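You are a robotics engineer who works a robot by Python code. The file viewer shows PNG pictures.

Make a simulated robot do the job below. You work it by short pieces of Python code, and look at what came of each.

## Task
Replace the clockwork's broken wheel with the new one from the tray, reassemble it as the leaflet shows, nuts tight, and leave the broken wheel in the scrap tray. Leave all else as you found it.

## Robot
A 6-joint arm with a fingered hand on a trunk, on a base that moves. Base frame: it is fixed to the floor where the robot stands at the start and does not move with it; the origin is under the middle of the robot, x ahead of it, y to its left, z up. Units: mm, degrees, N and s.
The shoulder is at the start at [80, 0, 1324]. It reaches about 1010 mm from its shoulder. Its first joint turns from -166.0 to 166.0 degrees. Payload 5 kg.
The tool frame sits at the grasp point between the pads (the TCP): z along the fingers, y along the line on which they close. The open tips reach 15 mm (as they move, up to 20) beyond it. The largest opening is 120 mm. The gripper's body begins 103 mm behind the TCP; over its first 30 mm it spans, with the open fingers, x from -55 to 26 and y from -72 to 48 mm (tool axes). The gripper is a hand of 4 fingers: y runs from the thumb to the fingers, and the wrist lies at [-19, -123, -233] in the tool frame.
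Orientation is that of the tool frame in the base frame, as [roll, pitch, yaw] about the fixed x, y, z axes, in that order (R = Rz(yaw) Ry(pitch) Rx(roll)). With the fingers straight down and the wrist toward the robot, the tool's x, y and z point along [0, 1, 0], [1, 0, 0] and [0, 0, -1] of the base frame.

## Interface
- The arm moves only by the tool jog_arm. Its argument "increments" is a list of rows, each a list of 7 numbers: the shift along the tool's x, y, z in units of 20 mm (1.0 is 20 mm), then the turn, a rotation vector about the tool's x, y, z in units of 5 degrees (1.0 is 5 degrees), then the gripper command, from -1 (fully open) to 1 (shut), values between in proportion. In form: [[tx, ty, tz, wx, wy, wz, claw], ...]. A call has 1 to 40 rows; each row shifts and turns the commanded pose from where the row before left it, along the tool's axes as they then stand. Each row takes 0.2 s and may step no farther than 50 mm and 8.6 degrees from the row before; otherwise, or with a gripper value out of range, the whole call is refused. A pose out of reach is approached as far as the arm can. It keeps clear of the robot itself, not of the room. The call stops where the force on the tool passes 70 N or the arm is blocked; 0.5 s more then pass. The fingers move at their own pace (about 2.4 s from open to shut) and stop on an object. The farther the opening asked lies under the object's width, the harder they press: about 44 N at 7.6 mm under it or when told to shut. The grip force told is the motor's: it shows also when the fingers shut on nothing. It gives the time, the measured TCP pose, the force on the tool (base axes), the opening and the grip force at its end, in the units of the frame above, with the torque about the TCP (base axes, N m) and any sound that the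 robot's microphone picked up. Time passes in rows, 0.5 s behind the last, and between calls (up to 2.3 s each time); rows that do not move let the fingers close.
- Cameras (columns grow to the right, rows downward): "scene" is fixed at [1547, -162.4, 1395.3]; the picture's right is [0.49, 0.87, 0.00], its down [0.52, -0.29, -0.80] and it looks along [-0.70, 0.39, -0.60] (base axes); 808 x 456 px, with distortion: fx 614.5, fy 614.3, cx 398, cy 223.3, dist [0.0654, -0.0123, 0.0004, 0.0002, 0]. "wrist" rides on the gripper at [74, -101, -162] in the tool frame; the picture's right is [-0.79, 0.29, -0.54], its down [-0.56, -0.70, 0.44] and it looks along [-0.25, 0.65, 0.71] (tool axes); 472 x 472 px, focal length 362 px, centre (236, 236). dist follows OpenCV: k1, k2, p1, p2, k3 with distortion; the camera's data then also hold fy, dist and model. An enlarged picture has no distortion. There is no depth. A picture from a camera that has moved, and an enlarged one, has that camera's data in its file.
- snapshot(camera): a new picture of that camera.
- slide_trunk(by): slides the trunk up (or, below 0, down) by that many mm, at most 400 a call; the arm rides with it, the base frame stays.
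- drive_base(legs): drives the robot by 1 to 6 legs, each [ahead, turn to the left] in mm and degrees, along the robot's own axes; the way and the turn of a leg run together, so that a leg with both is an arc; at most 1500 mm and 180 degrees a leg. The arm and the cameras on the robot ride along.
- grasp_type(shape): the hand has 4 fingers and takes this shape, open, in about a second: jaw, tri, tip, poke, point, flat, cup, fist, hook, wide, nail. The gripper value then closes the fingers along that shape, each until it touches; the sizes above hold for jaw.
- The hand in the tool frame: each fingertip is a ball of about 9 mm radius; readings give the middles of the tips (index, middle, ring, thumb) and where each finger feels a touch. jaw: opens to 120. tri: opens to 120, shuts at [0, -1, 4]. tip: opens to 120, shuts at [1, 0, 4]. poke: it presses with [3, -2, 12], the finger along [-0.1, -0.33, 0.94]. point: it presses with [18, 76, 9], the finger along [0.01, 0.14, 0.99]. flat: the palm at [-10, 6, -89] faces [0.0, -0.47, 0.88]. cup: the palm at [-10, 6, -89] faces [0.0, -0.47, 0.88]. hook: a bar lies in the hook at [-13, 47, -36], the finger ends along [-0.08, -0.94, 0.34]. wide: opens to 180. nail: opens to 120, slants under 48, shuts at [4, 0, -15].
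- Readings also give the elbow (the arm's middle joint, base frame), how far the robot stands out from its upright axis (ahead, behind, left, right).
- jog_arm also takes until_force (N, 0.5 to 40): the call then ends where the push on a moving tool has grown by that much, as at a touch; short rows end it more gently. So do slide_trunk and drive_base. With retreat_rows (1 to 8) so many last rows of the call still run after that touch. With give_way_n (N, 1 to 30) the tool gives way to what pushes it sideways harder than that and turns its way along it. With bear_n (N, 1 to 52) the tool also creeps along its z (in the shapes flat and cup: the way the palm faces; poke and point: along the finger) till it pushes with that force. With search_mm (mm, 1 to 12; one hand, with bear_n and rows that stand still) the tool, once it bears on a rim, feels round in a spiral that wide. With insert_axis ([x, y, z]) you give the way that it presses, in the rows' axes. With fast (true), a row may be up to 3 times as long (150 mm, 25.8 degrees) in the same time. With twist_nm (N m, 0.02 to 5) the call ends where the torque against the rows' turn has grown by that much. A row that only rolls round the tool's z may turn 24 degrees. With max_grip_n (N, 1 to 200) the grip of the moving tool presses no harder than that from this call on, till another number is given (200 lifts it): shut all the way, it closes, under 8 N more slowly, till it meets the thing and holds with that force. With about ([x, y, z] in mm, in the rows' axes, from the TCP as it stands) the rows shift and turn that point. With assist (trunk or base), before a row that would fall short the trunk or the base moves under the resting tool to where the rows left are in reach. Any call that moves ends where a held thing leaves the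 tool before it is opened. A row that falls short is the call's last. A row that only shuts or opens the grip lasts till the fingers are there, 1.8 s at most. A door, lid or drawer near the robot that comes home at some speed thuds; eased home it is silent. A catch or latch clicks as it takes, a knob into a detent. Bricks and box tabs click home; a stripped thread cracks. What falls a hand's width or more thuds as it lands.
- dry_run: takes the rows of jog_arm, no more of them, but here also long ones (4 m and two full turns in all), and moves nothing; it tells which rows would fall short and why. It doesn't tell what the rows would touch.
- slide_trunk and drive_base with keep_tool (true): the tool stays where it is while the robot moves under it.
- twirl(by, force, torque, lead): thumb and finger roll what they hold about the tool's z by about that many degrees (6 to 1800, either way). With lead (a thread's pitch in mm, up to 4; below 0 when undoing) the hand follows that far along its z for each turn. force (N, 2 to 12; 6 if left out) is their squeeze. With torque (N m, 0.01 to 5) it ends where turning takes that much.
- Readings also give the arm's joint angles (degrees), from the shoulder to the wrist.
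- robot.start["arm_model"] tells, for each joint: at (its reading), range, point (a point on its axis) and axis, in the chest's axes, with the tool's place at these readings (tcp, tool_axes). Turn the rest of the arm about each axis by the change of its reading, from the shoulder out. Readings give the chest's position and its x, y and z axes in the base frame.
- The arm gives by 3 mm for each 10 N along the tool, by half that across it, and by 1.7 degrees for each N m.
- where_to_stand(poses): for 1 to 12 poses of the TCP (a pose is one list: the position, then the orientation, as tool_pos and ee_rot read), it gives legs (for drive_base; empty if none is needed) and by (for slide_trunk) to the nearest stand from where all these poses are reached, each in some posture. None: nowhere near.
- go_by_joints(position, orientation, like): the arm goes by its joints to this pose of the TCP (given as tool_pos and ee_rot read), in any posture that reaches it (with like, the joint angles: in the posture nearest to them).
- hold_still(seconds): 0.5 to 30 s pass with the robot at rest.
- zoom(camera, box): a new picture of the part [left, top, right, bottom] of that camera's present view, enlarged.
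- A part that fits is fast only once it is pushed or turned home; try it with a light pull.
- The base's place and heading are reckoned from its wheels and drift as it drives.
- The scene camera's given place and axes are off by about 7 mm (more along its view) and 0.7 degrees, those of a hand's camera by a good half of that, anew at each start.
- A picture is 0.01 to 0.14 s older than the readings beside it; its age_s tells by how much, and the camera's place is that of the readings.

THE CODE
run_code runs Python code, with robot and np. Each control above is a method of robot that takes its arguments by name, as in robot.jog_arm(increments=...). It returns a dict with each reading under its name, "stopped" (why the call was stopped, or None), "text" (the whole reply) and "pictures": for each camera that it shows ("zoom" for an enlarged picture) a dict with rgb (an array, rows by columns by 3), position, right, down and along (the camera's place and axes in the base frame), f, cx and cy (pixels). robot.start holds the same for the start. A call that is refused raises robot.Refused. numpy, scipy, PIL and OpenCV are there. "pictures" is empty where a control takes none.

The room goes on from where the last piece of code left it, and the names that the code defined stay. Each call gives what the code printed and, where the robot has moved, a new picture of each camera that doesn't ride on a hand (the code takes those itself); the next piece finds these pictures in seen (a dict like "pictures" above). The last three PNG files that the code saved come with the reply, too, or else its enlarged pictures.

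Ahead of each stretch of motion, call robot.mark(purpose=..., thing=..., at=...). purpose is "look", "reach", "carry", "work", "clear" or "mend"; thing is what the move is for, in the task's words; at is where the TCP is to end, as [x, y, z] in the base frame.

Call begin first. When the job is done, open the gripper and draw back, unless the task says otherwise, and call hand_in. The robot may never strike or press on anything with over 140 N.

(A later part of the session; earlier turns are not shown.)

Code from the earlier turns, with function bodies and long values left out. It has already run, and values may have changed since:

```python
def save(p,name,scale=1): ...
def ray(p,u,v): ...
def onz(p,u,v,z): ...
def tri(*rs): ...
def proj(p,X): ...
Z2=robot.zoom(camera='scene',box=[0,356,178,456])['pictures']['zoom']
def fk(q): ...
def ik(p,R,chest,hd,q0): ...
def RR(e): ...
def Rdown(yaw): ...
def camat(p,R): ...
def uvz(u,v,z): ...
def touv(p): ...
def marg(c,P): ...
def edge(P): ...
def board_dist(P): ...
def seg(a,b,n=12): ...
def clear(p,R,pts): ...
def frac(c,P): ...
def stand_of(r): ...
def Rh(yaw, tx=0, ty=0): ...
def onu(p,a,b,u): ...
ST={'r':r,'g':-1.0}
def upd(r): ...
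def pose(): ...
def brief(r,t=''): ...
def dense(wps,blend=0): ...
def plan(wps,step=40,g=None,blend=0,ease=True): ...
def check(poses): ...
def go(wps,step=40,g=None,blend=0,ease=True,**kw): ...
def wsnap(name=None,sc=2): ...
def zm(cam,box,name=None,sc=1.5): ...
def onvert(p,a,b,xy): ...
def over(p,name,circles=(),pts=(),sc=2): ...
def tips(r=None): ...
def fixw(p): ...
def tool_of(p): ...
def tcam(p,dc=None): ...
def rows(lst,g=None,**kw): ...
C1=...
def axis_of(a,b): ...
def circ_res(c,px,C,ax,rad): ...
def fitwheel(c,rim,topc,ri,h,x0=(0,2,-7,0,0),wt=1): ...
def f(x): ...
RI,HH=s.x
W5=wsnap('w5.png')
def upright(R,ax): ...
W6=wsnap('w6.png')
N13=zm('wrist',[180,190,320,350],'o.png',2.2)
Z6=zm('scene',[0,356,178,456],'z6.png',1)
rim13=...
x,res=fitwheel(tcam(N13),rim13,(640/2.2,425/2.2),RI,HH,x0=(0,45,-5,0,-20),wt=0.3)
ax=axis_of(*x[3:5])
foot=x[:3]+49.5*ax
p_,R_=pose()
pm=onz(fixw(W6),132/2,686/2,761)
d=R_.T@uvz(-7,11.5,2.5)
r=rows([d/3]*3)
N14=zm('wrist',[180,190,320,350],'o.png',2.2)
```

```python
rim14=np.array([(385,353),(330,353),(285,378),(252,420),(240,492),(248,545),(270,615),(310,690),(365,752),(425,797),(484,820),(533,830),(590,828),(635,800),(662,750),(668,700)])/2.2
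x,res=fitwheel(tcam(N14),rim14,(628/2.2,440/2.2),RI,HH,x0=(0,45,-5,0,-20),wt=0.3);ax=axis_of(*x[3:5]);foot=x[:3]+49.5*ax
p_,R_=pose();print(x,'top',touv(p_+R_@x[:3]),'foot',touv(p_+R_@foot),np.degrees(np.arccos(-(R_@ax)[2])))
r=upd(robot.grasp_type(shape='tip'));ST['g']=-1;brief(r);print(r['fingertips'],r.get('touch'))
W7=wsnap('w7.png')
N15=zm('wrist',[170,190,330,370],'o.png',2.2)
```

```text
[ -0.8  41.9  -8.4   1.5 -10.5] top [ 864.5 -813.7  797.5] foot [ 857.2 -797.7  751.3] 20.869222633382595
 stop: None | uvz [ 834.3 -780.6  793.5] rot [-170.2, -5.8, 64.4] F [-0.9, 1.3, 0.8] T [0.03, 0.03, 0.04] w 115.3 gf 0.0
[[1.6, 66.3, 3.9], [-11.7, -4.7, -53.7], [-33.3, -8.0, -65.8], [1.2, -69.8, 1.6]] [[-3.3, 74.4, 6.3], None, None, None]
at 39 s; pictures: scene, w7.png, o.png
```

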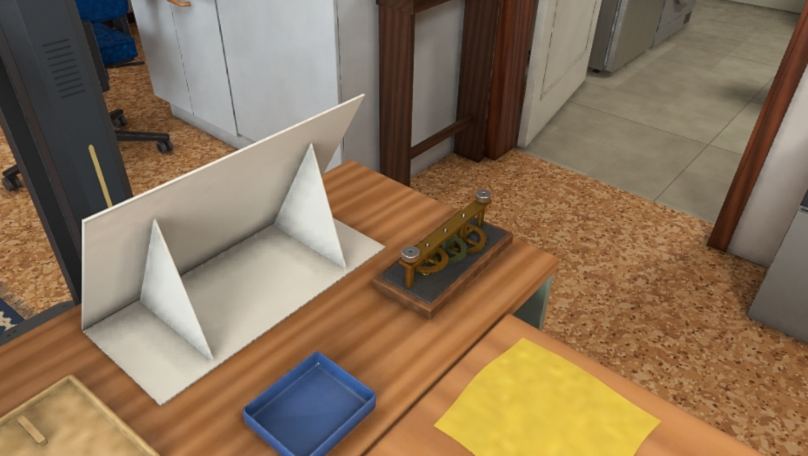

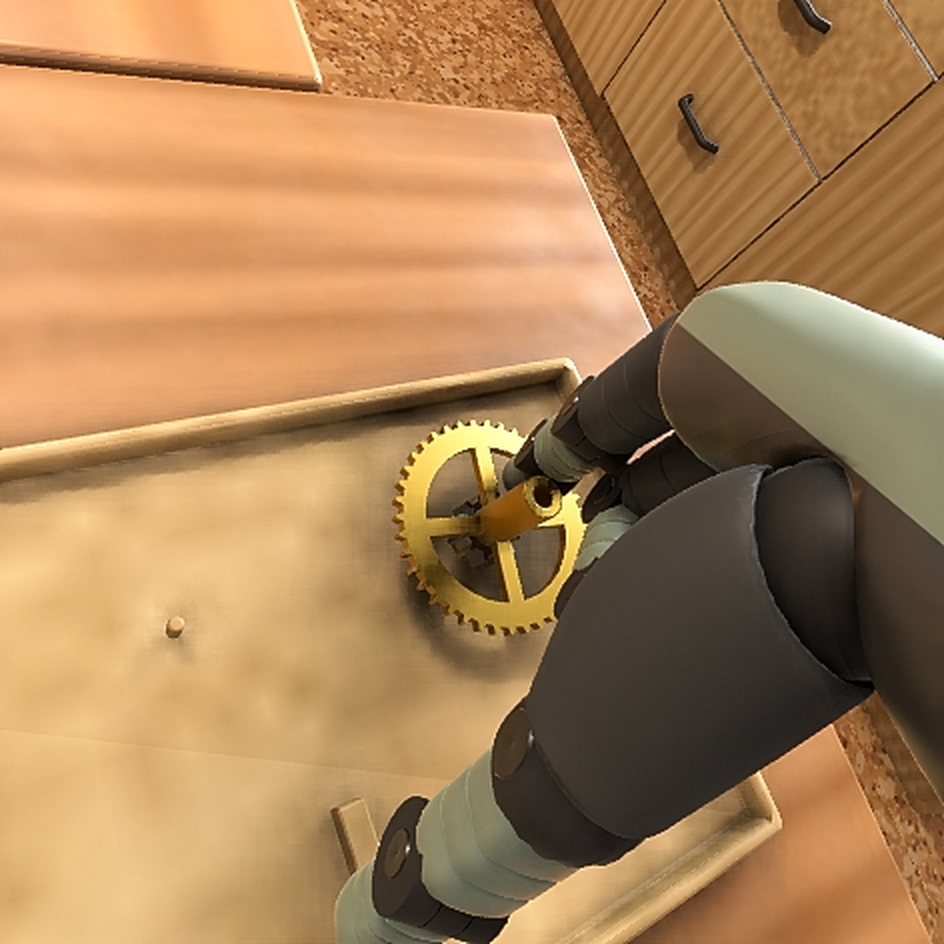

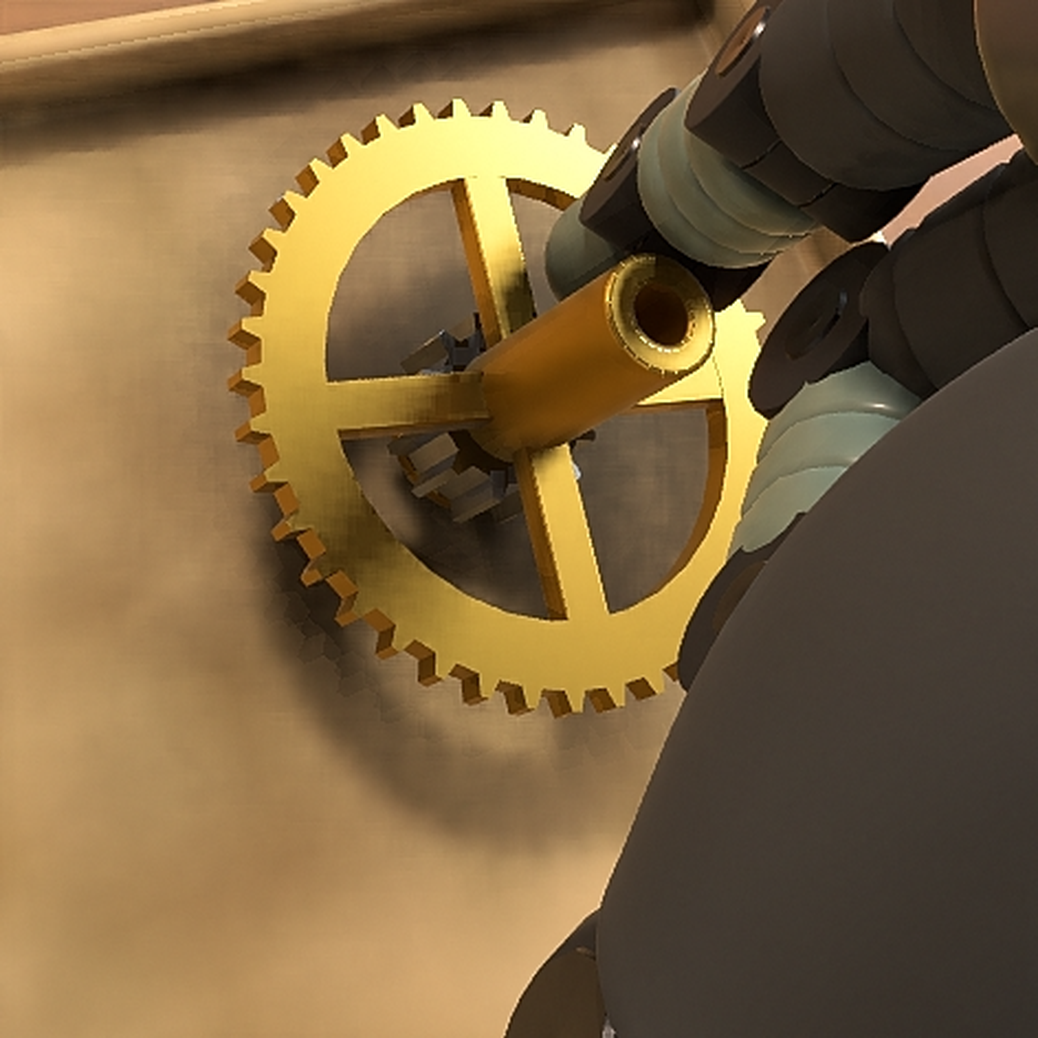

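```python
Z7=zm('scene',[0,356,178,456],'z7.png',1)
rim15=np.array([(452,180),(400,200),(358,243),(332,310),(326,381),(339,431),(365,495),(410,552),(470,597),(530,617),(566,620),(610,614),(665,585),(708,525),(727,450),(722,402),(508,178),(550,186)])/2.2
x,res=fitwheel(tcam(N15),rim15,(661/2.2,314/2.2),RI,HH,x0=(0,45,-5,0,5));print(x,res);ax=axis_of(*x[3:5]);foot=x[:3]+49.5*ax
p_,R_=pose();hub=p_+R_@x[:3];print('top',touv(hub),'foot',touv(p_+R_@foot),np.degrees(np.arccos(-(R_@ax)[2])))
print('mid peg',touv(onz(fixw(W7),176/2,625/2,761)),'corner',touv(onz(fixw(W7),567/2,362/2,760)),'was',touv(onz(fixw(W5),346/2,331/2,760)))
print('index',touv(tips()[0]))
```

```text
[ -0.1  50.8 -12.2  -1.7   8.4] [ 0.   0.2  0.1 -0.2  0.1 -0.3  0.   0.   0.1  0.   0.   0.1  0.1 -0.1
  0.2 -0.2 -0.1  0.1  0.1  0.2 -0.1]
top [ 870.5 -818.2  796.8] foot [ 872.2 -814.8  747.5] 4.376296482987949
mid peg [ 866.1 -707.7  761. ] corner [ 929.3 -874.8  760. ] was [ 911.  -867.9  760. ]
index [ 881.8 -824.6  778.6]
at 39 s; pictures: z7.png
```

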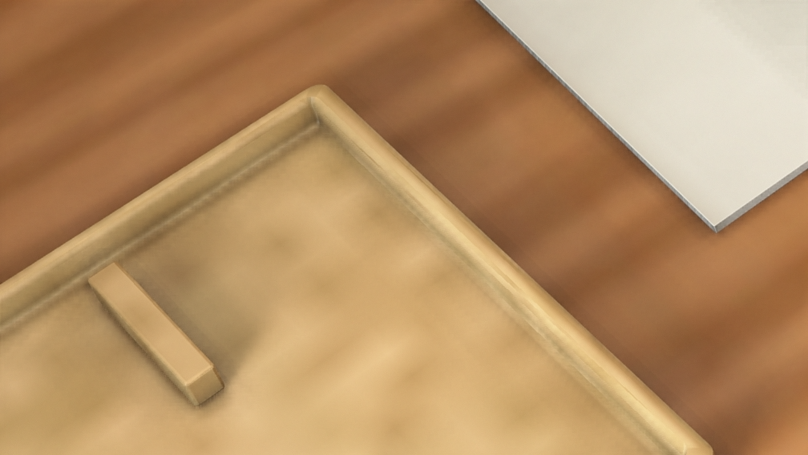

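```python
def gog(wps,gs,step=40,blend=0,**kw):
    rws,poses=plan(wps,step,gs[-1],blend)
    for i,g in enumerate(gs[:-1]):
        if i<len(rws)-1: rws[i][6]=g
    ST['g']=gs[-1]
    r=upd(robot.jog_arm(increments=rws,**kw));brief(r);return r
hub=uvz(871.5,-816,797);R=Rh(-45)
Gp=hub+R@np.array([-1,0,8.5])
robot.mark(purpose='mend',thing='new wheel',at=list(Gp))
r=gog([(p_*.7+Gp*.3+[0,0,6],upright(R_,np.array([-.06,.12,1.])/np.linalg.norm([-.06,.12,1]))@np.eye(3)),(Gp,R)],[-1,-1,-1,0.35],step=14,blend=8)
print(r['fingertips'],r.get('touch'))
N16=zm('wrist',[150,240,310,420],'o.png',2.2)
```

```text
stop: None | uvz [ 872.5 -817.3  786.8] rot [-179.7, -0.2, 65.0] F [-0.3, -0.2, 1.2] T [0.0, 0.0, 0.01] w 71.5 gf 0.1
[[0.3, 39.6, 4.6], [-11.8, -3.5, -56.2], [-33.3, -8.0, -65.8], [0.4, -48.9, 3.9]] None
at 41 s; pictures: scene, o.png
```

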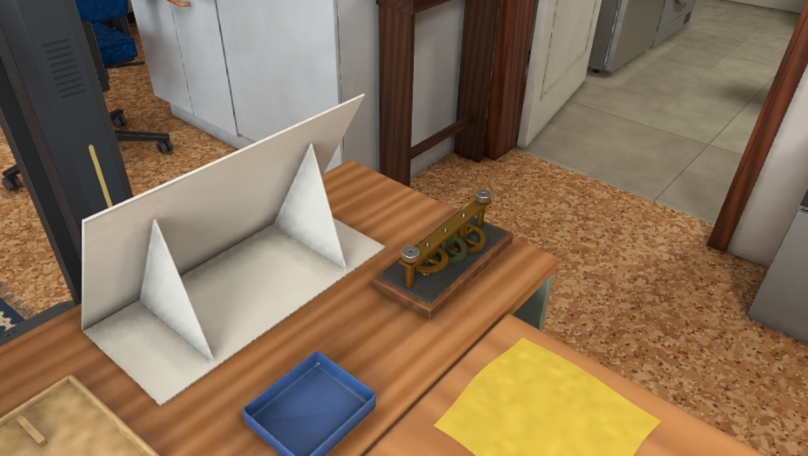

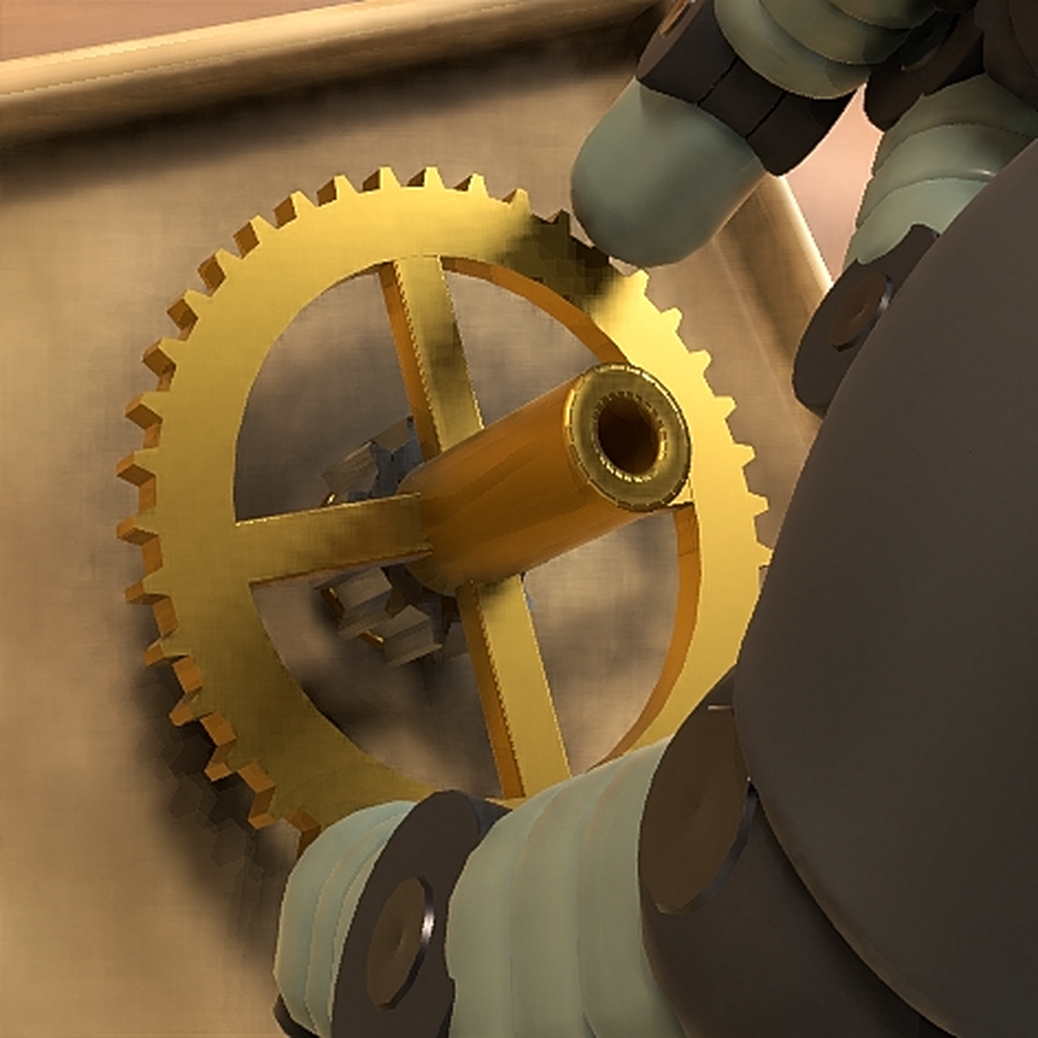

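```python
rim16=np.array([(380,264),(325,292),(275,343),(243,410),(233,480),(237,525),(248,584),(280,655),(325,718),(385,770),(660,722),(692,645),(702,570),(696,505),(440,255),(495,265),(560,298),(610,340)])/2.2
x,res=fitwheel(tcam(N16),rim16,(628/2.2,435/2.2),RI,HH);print(x,res)
N17=zm('wrist',[150,240,310,420])
over(tcam(N17),'o.png',[((0.7,28.5,4.6),8.3),((0.4,-28.5,3.7),8.3)],[x[:3]],sc=2.2)
```

```text
[  1.2  -1.4 -10.5  -0.7  -0.2] [ 0.1 -0.   0.   0.1  0.  -0.2 -0.1 -0.2 -0.1  0.2  0.4 -0.  -0.1 -0.
  0.3  0.2 -0.1 -0.1  0.3  0.3 -0.1]
at 41 s; pictures: o.png
```

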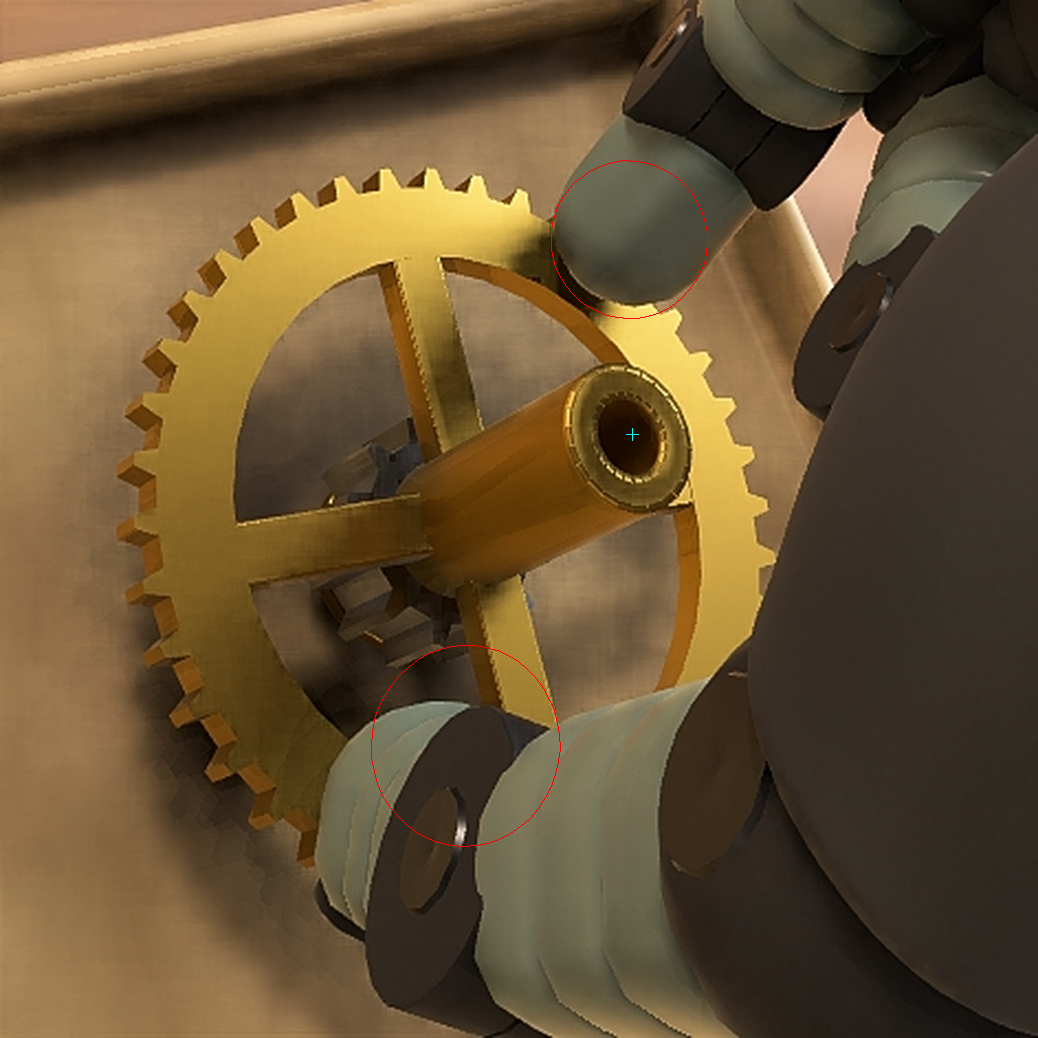

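```python
r=rows([(0.3,-1.2,-1.5),(0,0,0),(0,0,0)],g=1,max_grip_n=10);print(r['fingertips'],r.get('touch'))
N18=zm('wrist',[150,240,310,420],'o.png',2.2)
```

```text
stop: None | uvz [ 870.8 -816.7  789.4] rot [-179.7, -0.3, 64.9] F [1.0, -0.7, 0.3] T [-0.02, -0.03, 0.01] w 37.6 gf 9.9
[[1.1, 20.8, 4.1], [-10.7, -4.6, -67.4], [-33.0, -6.2, -76.7], [1.0, -28.6, 3.0]] [[-1.1, 22.0, 12.8], None, None, [2.8, -20.8, 2.9]]
at 42 s; pictures: scene, o.png
```

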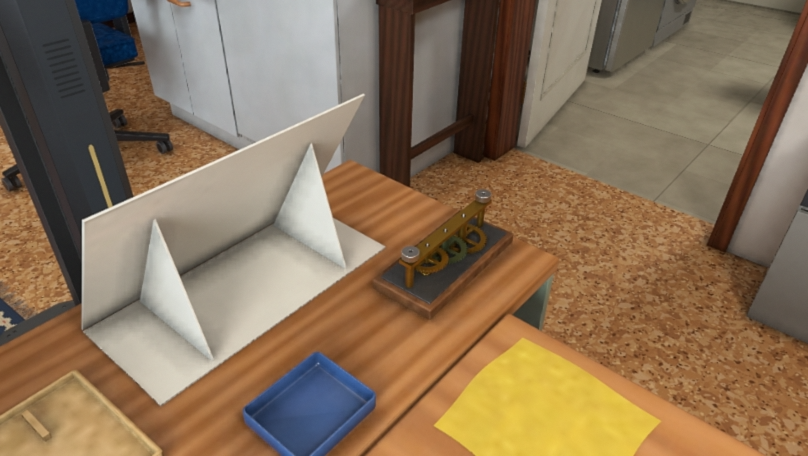

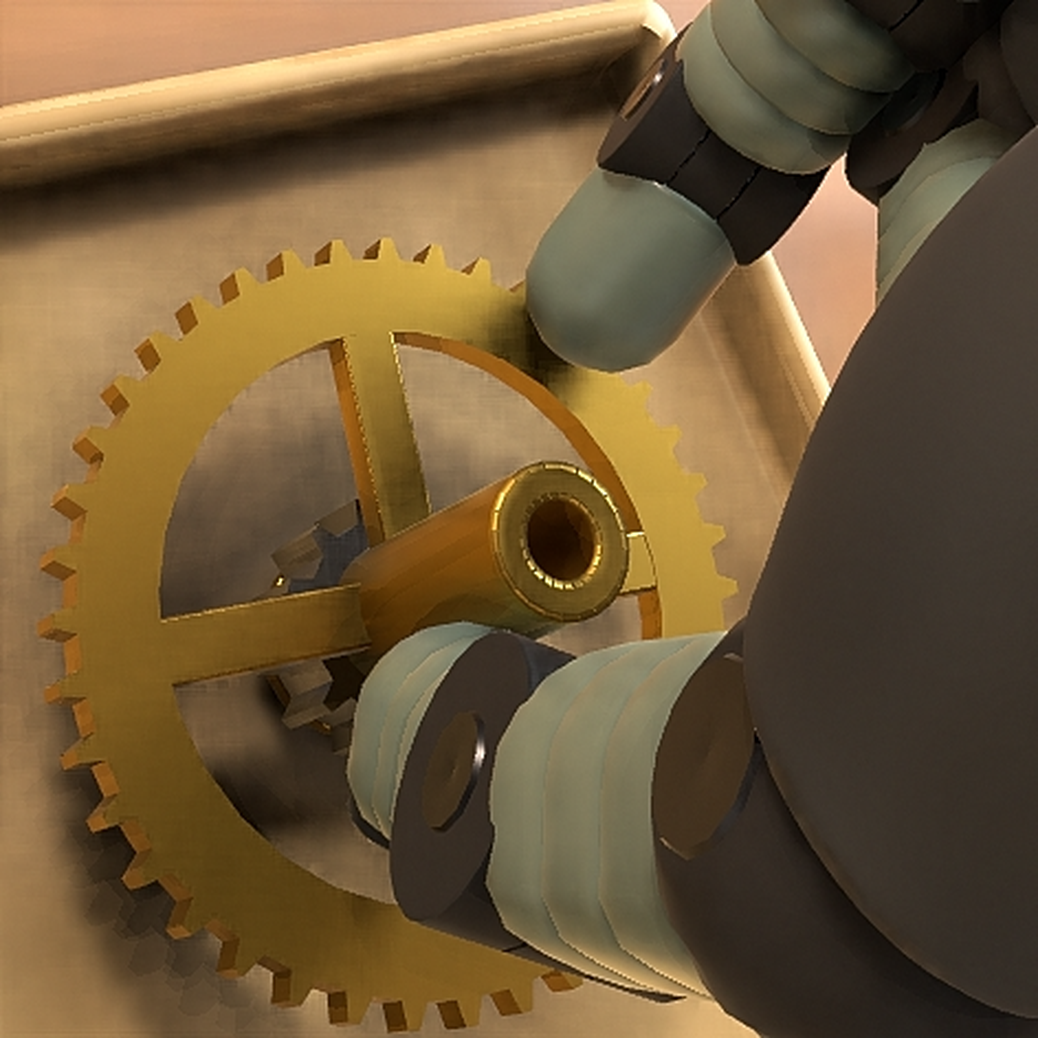

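```python
rim18=np.array([(343,336),(280,358),(215,420),(175,500),(160,570),(161,618),(174,684),(205,765),(260,840),(330,888),(390,905),(392,333),(450,338),(520,368),(580,420),(625,490),(652,550),(662,630)])/2.2
x,res=fitwheel(tcam(N18),rim18,(560/2.2,540/2.2),RI,HH);print(x)
ax=axis_of(*x[3:5]);foot=x[:3]+49.5*ax;print(foot)
r=rows([(0,0,-2.5),(0,-1,-3.5)],g=0.2)
print(r['fingertips'],r.get('touch'))
N19=zm('wrist',[150,240,310,420],'o.png',2.2)
```

```text
[  3.8 -13.6  -9.1  -2.4   3.1]
[  1.8 -11.   40.3]
 stop: None | uvz [ 870.8 -816.9  795.6] rot [-179.7, -0.3, 65.0] F [0.4, 0.0, -0.6] T [0.04, 0.02, 0.05] w 47.0 gf 0.1
[[0.1, 32.8, 5.9], [-11.5, -4.5, -58.0], [-33.7, -7.3, -65.4], [-0.4, -33.9, 3.9]] None
at 43 s; pictures: scene, o.png
```

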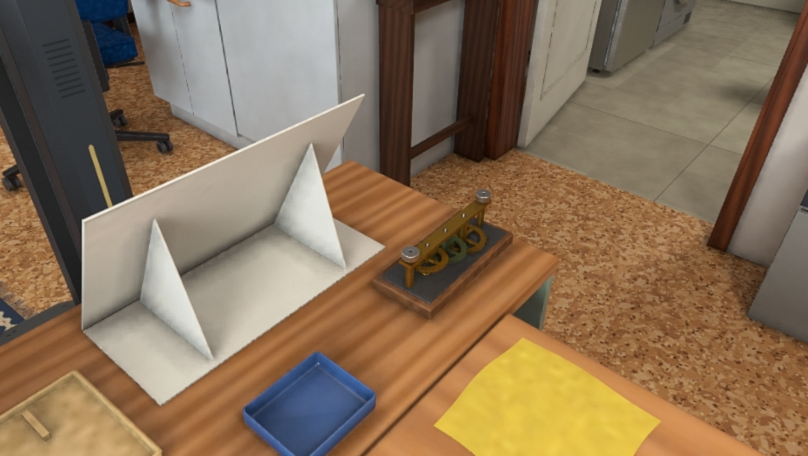

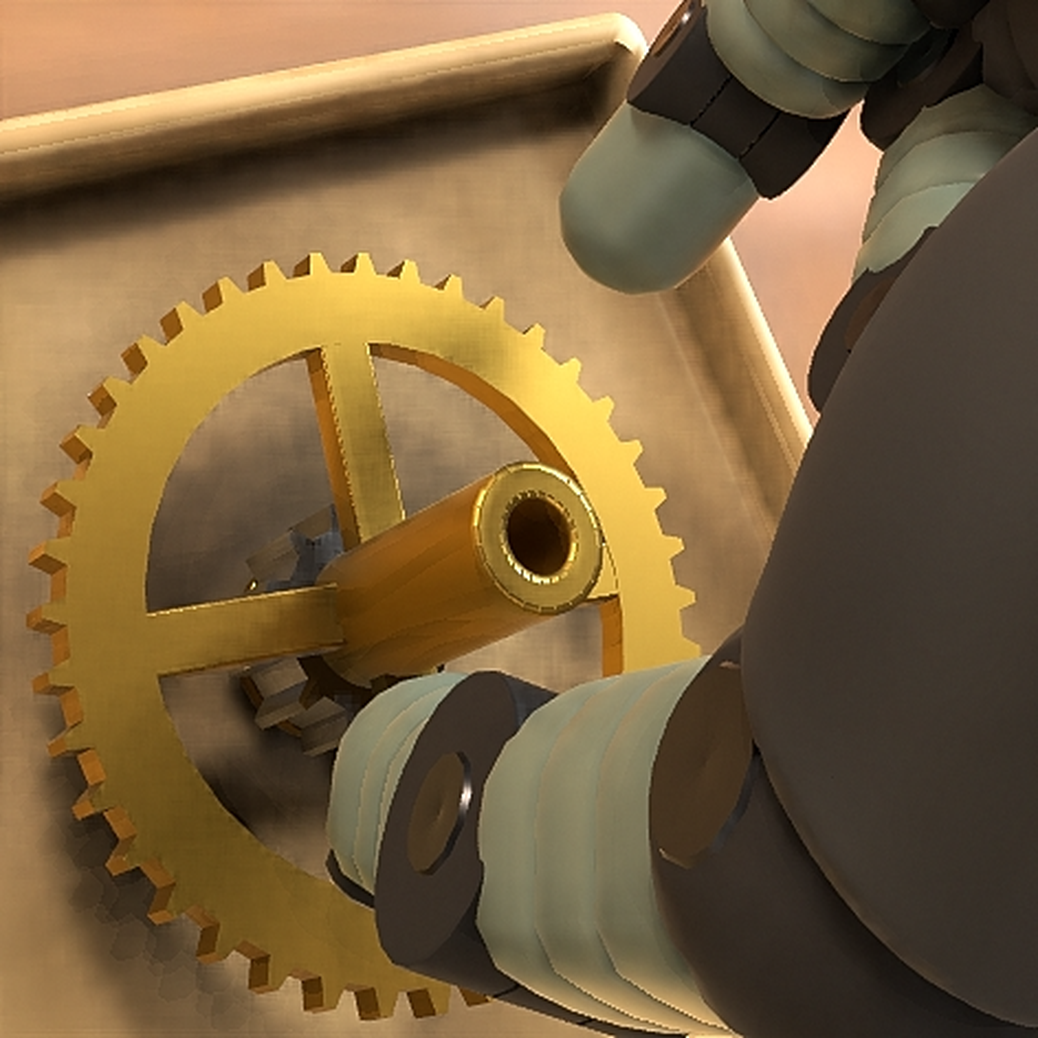

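```python
rim19=np.array([(322,347),(265,368),(200,427),(162,505),(147,570),(146,613),(159,675),(187,750),(240,823),(300,868),(369,343),(425,350),(490,380),(545,430),(618,600),(623,660)])/2.2
x,res=fitwheel(tcam(N19),rim19,(538/2.2,537/2.2),RI,HH);print(x,res)
ax=axis_of(*x[3:5]);ctr=x[:3]+ax*(4-x[2]);print(ctr)
d=np.array([ctr[0]-0.7,ctr[1],0])
r=rows([d*.5,d*.5,(0,0,0)],g=0.58);print(r['fingertips'],r.get('touch'))
N20=zm('wrist',[150,240,310,420],'o.png',2.2)
```

```text
[ 1.8 -9.8 -0.1 -0.4  1.1] [-0.1  0.  -0.1 -0.2  0.1  0.1 -0.2 -0.   0.1  0.2 -0.1  0.1  0.2  0.
 -0.3  0.1 -0.1  0.1 -0.1]
[ 1.8 -9.7  4. ]
 stop: None | uvz [ 865.2 -810.4  796.3] rot [-179.7, -0.4, 64.9] F [-0.7, 0.1, 0.1] T [-0.01, 0.02, 0.02] w 28.2 gf 0.0
[[0.3, 22.9, 5.9], [-11.4, -4.3, -56.7], [-33.7, -7.3, -65.4], [-0.2, -23.1, 2.3]] None
at 44 s; pictures: scene, o.png
```

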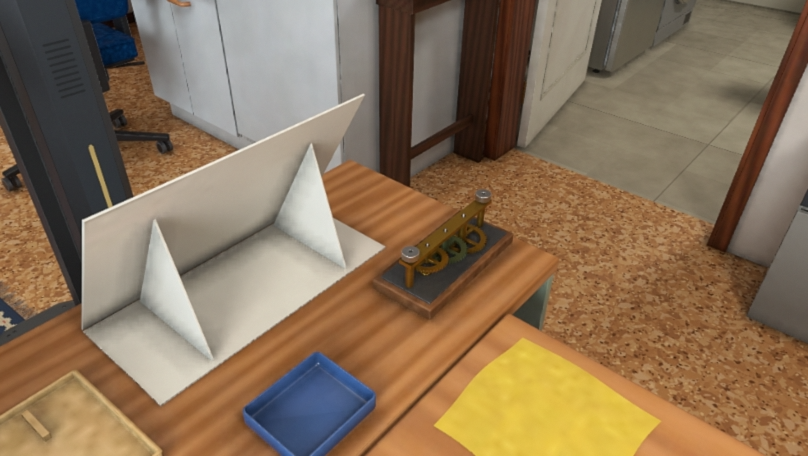

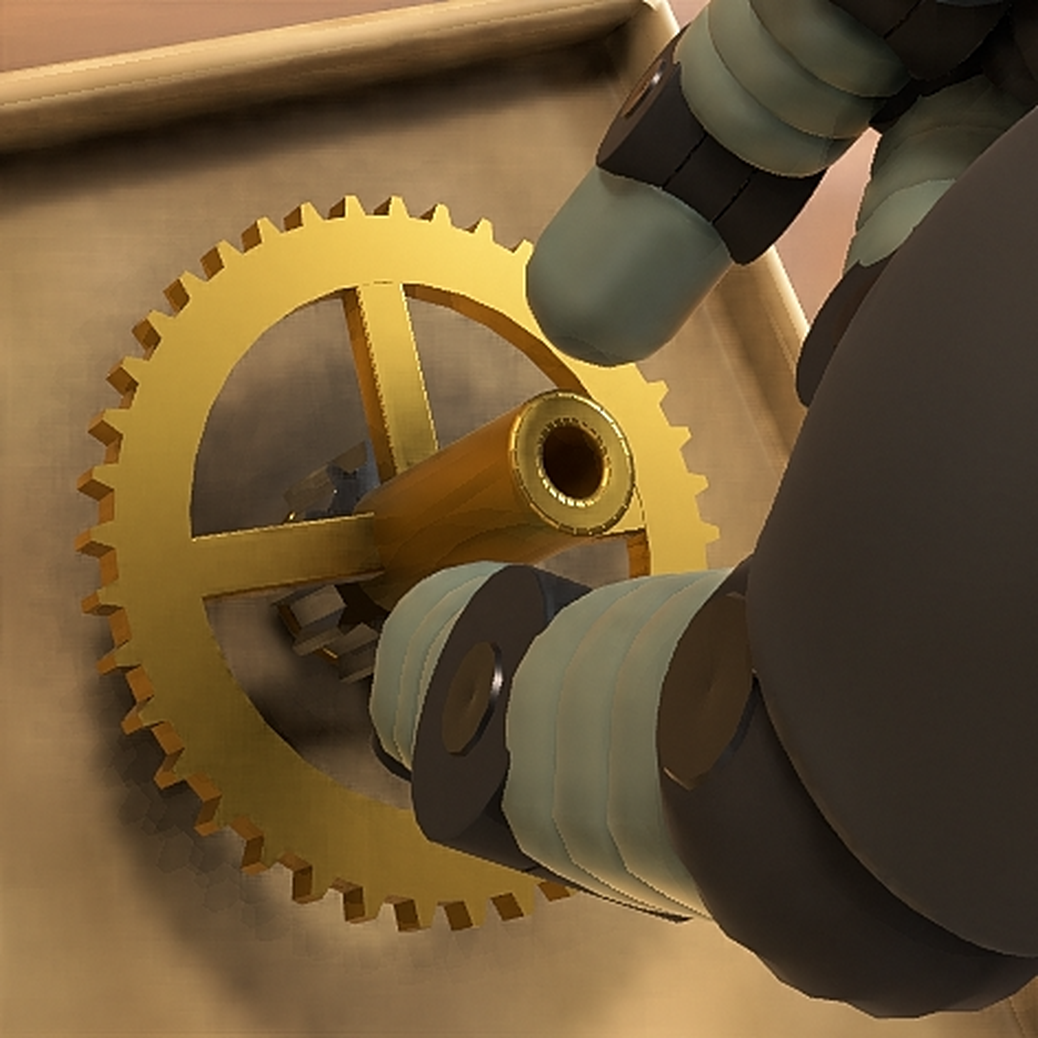

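```python
rim20=np.array([(357,287),(300,305),(240,362),(203,440),(191,500),(191,538),(204,598),(232,672),(285,740),(345,786),(402,284),(455,292),(520,322),(572,368),(645,530),(650,570)])/2.2
x,res=fitwheel(tcam(N20),rim20,(572/2.2,462/2.2),RI,HH);print(x)
t=onz(tcam(N20),572/2.2,462/2.2,-1.2);print(t)
d=np.array([t[0]-0.5,t[1],4.5]);print(d)
r=rows([d],g=0.58)
r=rows([(0,0,0)],g=1,max_grip_n=10);print(r['fingertips'],r.get('touch'))
N21=zm('wrist',[150,240,310,420],'o.png',2.2)
```

```text
[ 0.9 -1.   0.1 -0.5  1. ]
[ 1.6 -1.7 -1.2]
[ 1.1 -1.7  4.5]
 stop: None | uvz [ 863.8 -807.5  793.1] rot [-179.7, -0.3, 64.9] F [-1.0, -0.5, -0.7] T [-0.04, -0.02, 0.02] w 27.7 gf 0.0
 stop: None | uvz [ 863.9 -807.7  793. ] rot [-179.7, -0.4, 64.9] F [0.3, 1.4, 0.3] T [0.02, -0.03, 0.0] w 11.8 gf 10.2
[[2.0, 13.0, 4.1], [-11.9, -3.1, -64.1], [-32.9, -7.9, -72.7], [0.3, -13.4, 2.8]] [[0.9, 7.7, 3.4], None, None, [2.0, -5.7, 3.1]]
at 47 s; pictures: scene, o.png
```

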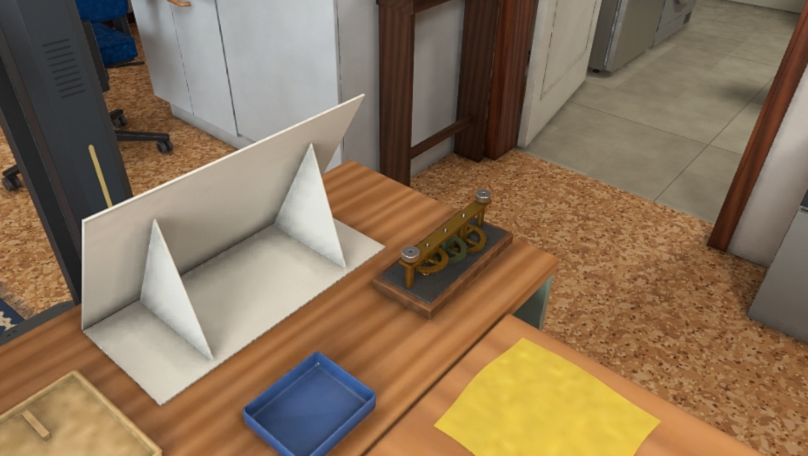

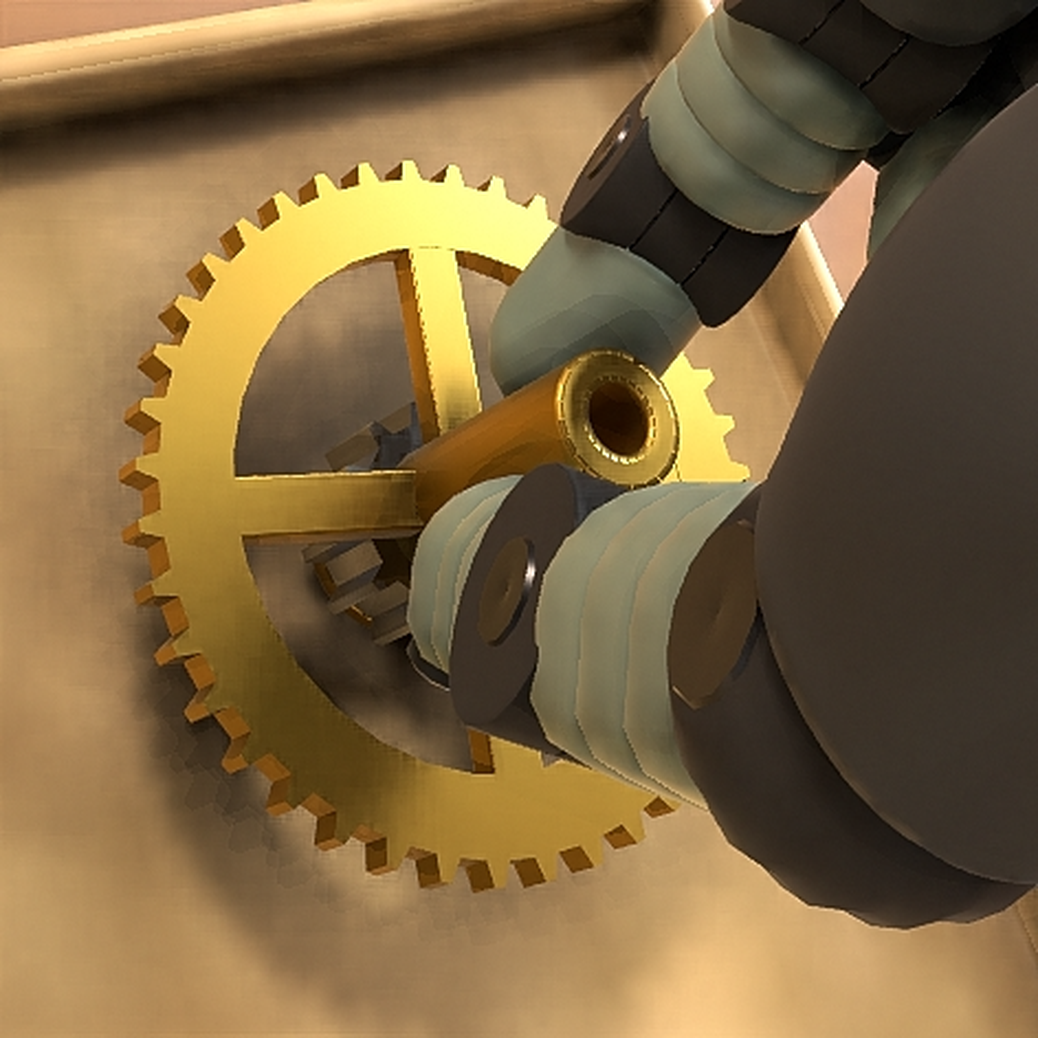

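```python
robot.mark(purpose='carry',thing='new wheel',at=list(uvz(1035,-250,790)))
r=rows([(0,0,-5),(0,0,-8),(0,0,-10),(0,0,-12)]);print(r['fingertips'],r.get('touch'))
N22=zm('wrist',[150,240,310,420],'o.png',2.2)
```

```text
stop: None | uvz [ 864.1 -804.9  825.6] rot [-179.7, -0.3, 64.9] F [0.5, 0.7, -1.6] T [0.01, -0.04, 0.03] w 11.4 gf 10.6
[[2.0, 14.0, 4.2], [-12.4, -3.0, -68.9], [-32.5, -5.2, -77.4], [0.3, -13.4, 2.8]] [[1.9, 7.0, 4.4], None, None, [2.0, -5.9, 2.2]]
at 48 s; pictures: scene, o.png
```

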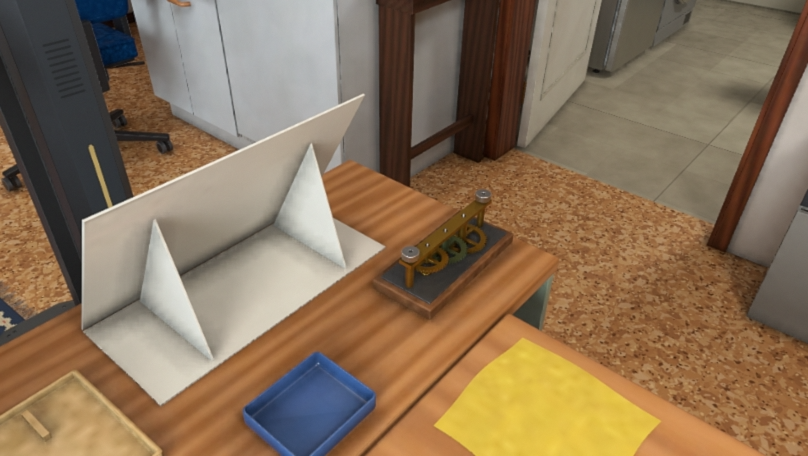

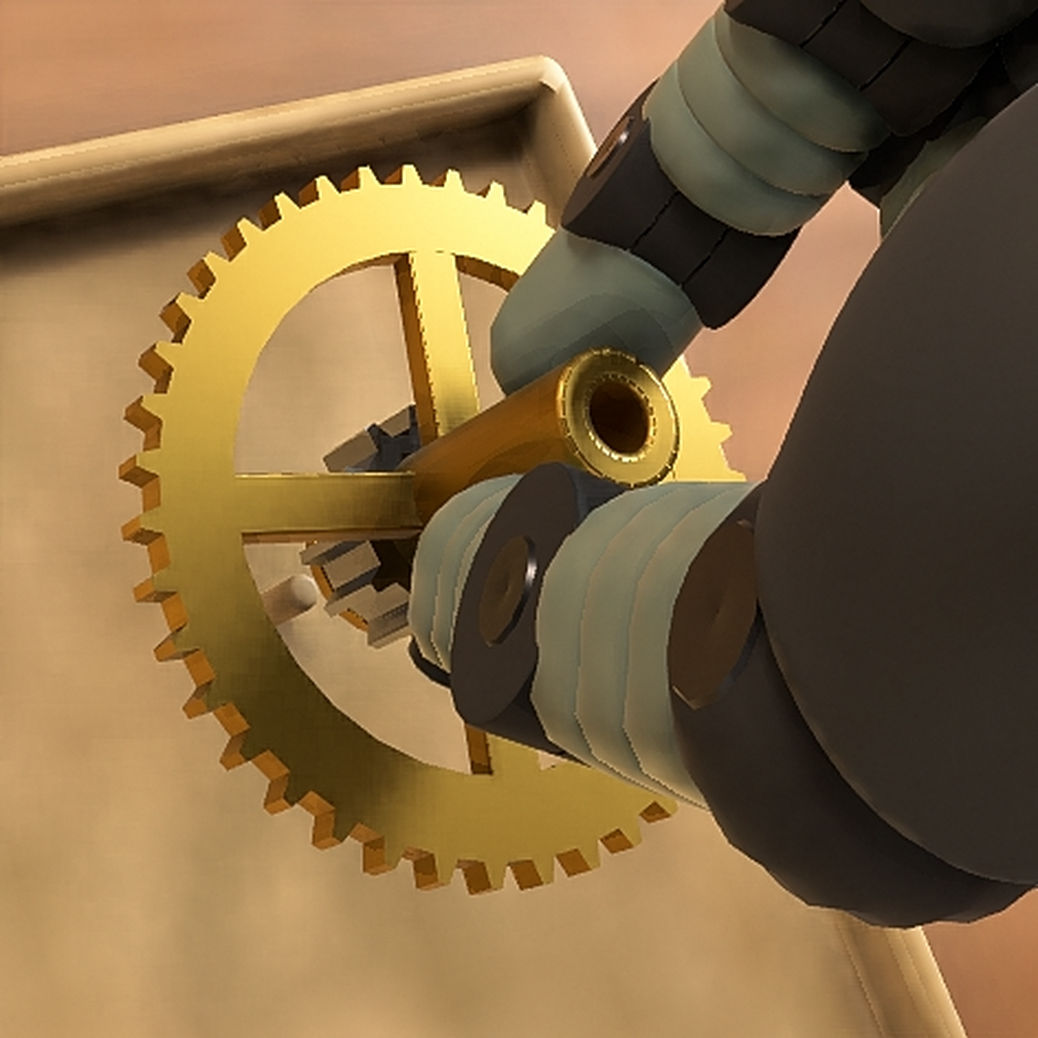

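```python
N23=zm('wrist',[150,240,310,420])
def blend(a,b,name,sc=2.2):
    A=a['rgb'].mean(2);B=b['rgb'].mean(2);im=np.dstack([A,B,B]).astype(np.uint8);save({'rgb':im},name,sc)
blend(N22,N23,'o.png')
```

```text
at 48 s; pictures: o.png
```

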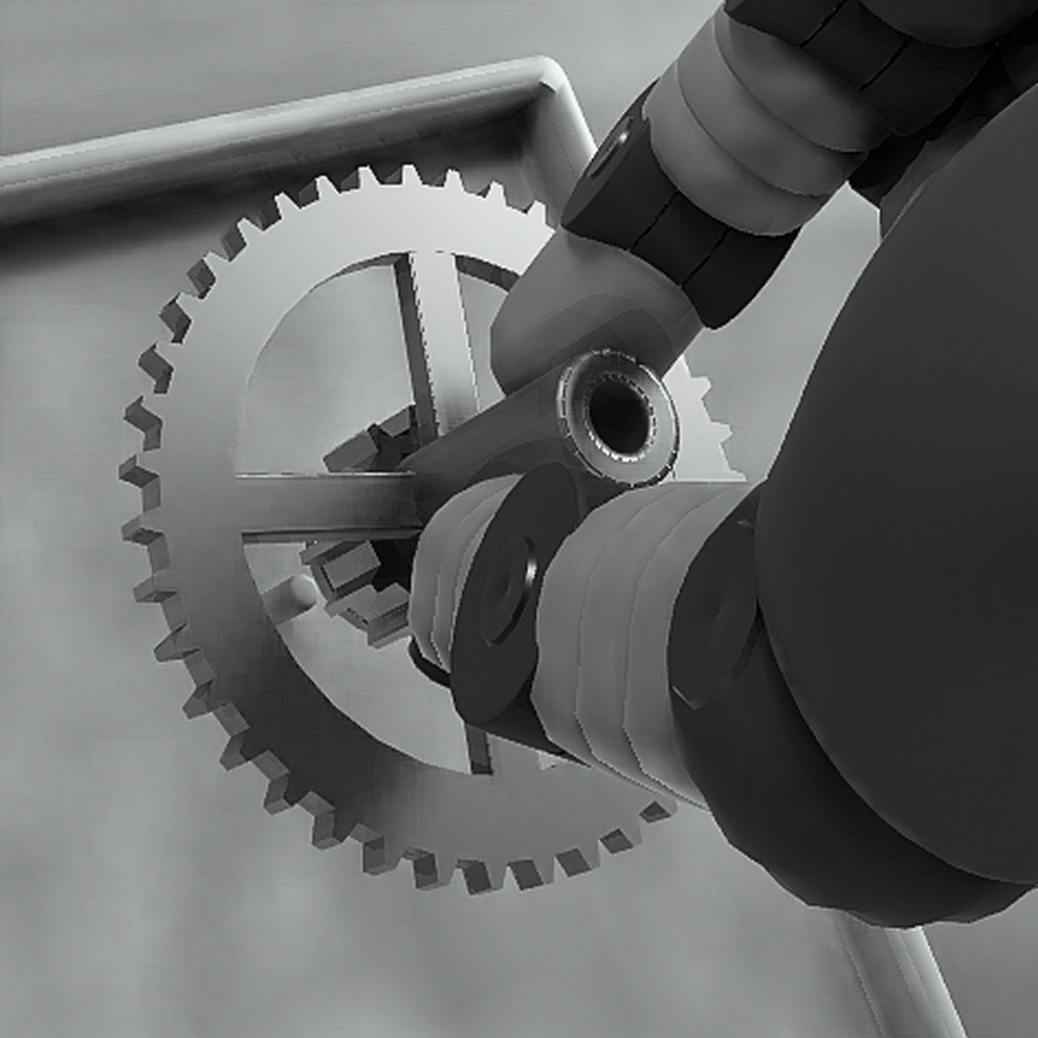

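```python
r=go([(uvz(790,-810,870),Rh(-52)),(C1,Rh(-85))],blend=30,step=40);print(r['fingertips'],r.get('touch'))
N24=zm('wrist',[150,240,310,420]);blend(N22,N24,'o.png')
print(r['stands out'],touv(np.array([*r['robot x, y, heading'][:2],0])))
```

```text
stop: None | uvz [ 318.2 -842.1  929.5] rot [179.5, -0.1, 25.0] F [0.7, 0.0, -0.7] T [0.0, -0.01, -0.02] w 8.4 gf 10.0
[[2.7, 14.8, 4.8], [-12.4, -3.0, -68.9], [-32.7, -4.9, -78.0], [0.7, -12.6, 3.4]] [[1.5, 7.6, 4.9], None, None, [1.9, -5.8, 3.6]]
[486.0, 296.0, 338.0, 338.0] [ 203.1 -407.3    0. ]
at 52 s; pictures: scene, o.png
```

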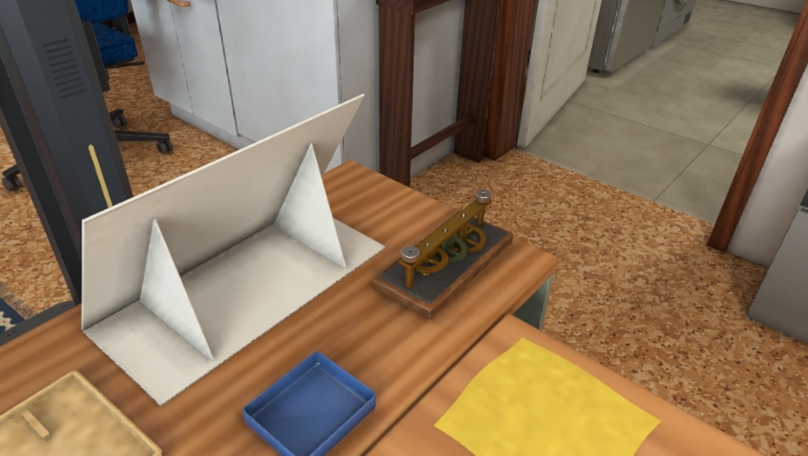

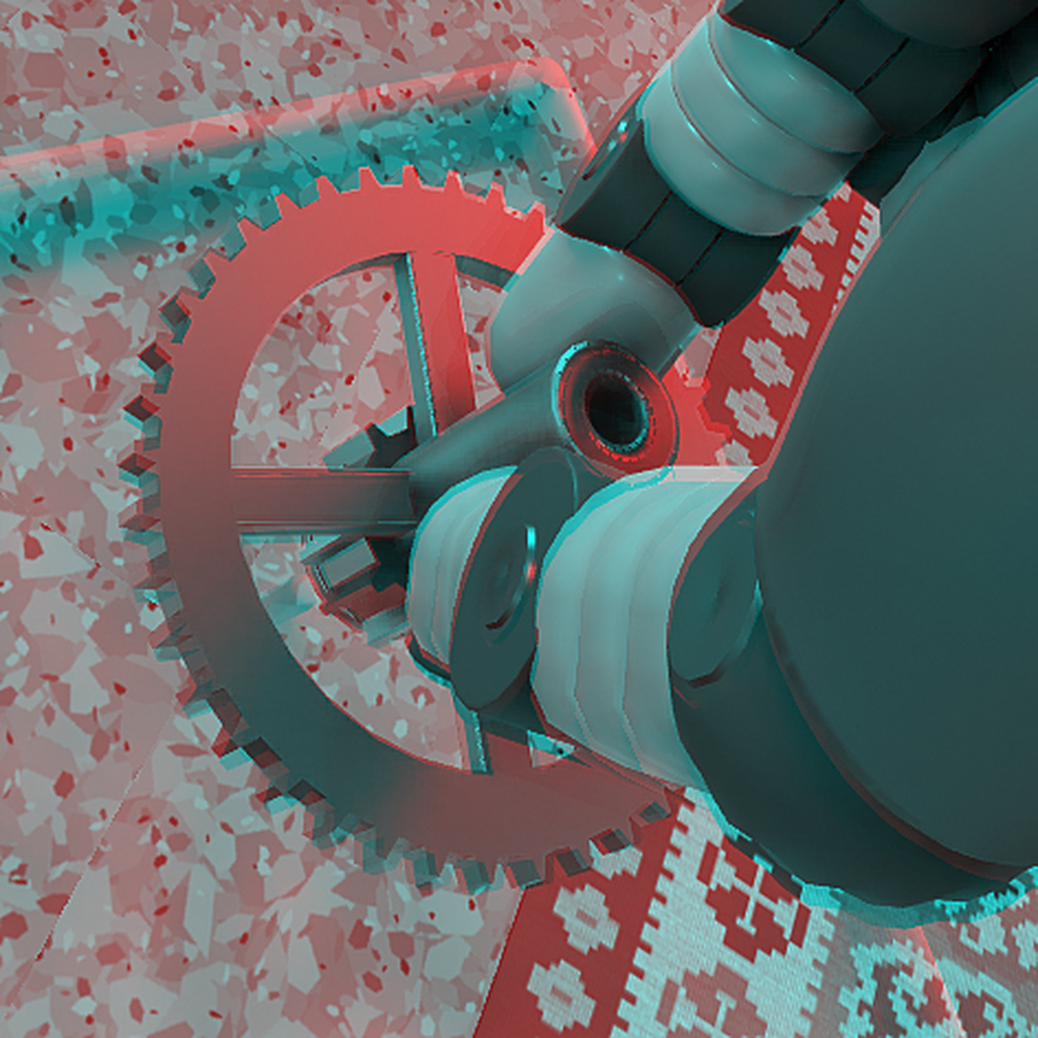

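```python
r=upd(robot.drive_base(legs=[[-495,0]]));brief(r);print(r['fingertips'],r.get('touch'),r['robot x, y, heading'],touv(np.array([*r['robot x, y, heading'][:2],0])))
N25=zm('wrist',[150,240,310,420]);blend(N24,N25,'o.png',1.6)
W8=wsnap('w8.png')
```

```text
stop: None | uvz [ 321.  -359.8  930.9] rot [179.5, 0.1, 24.9] F [-0.2, 0.1, -0.8] T [0.02, 0.0, 0.01] w 8.5 gf 10.1
[[1.6, 14.3, 5.3], [-12.4, -3.0, -68.9], [-32.7, -4.9, -78.0], [0.7, -12.6, 3.4]] [[0.6, 8.2, 5.4], None, None, [2.2, -4.6, 4.0]] [161.3, 139.4, -70.1] [199.3  75.9   0. ]
at 55 s; pictures: scene, o.png, w8.png
```

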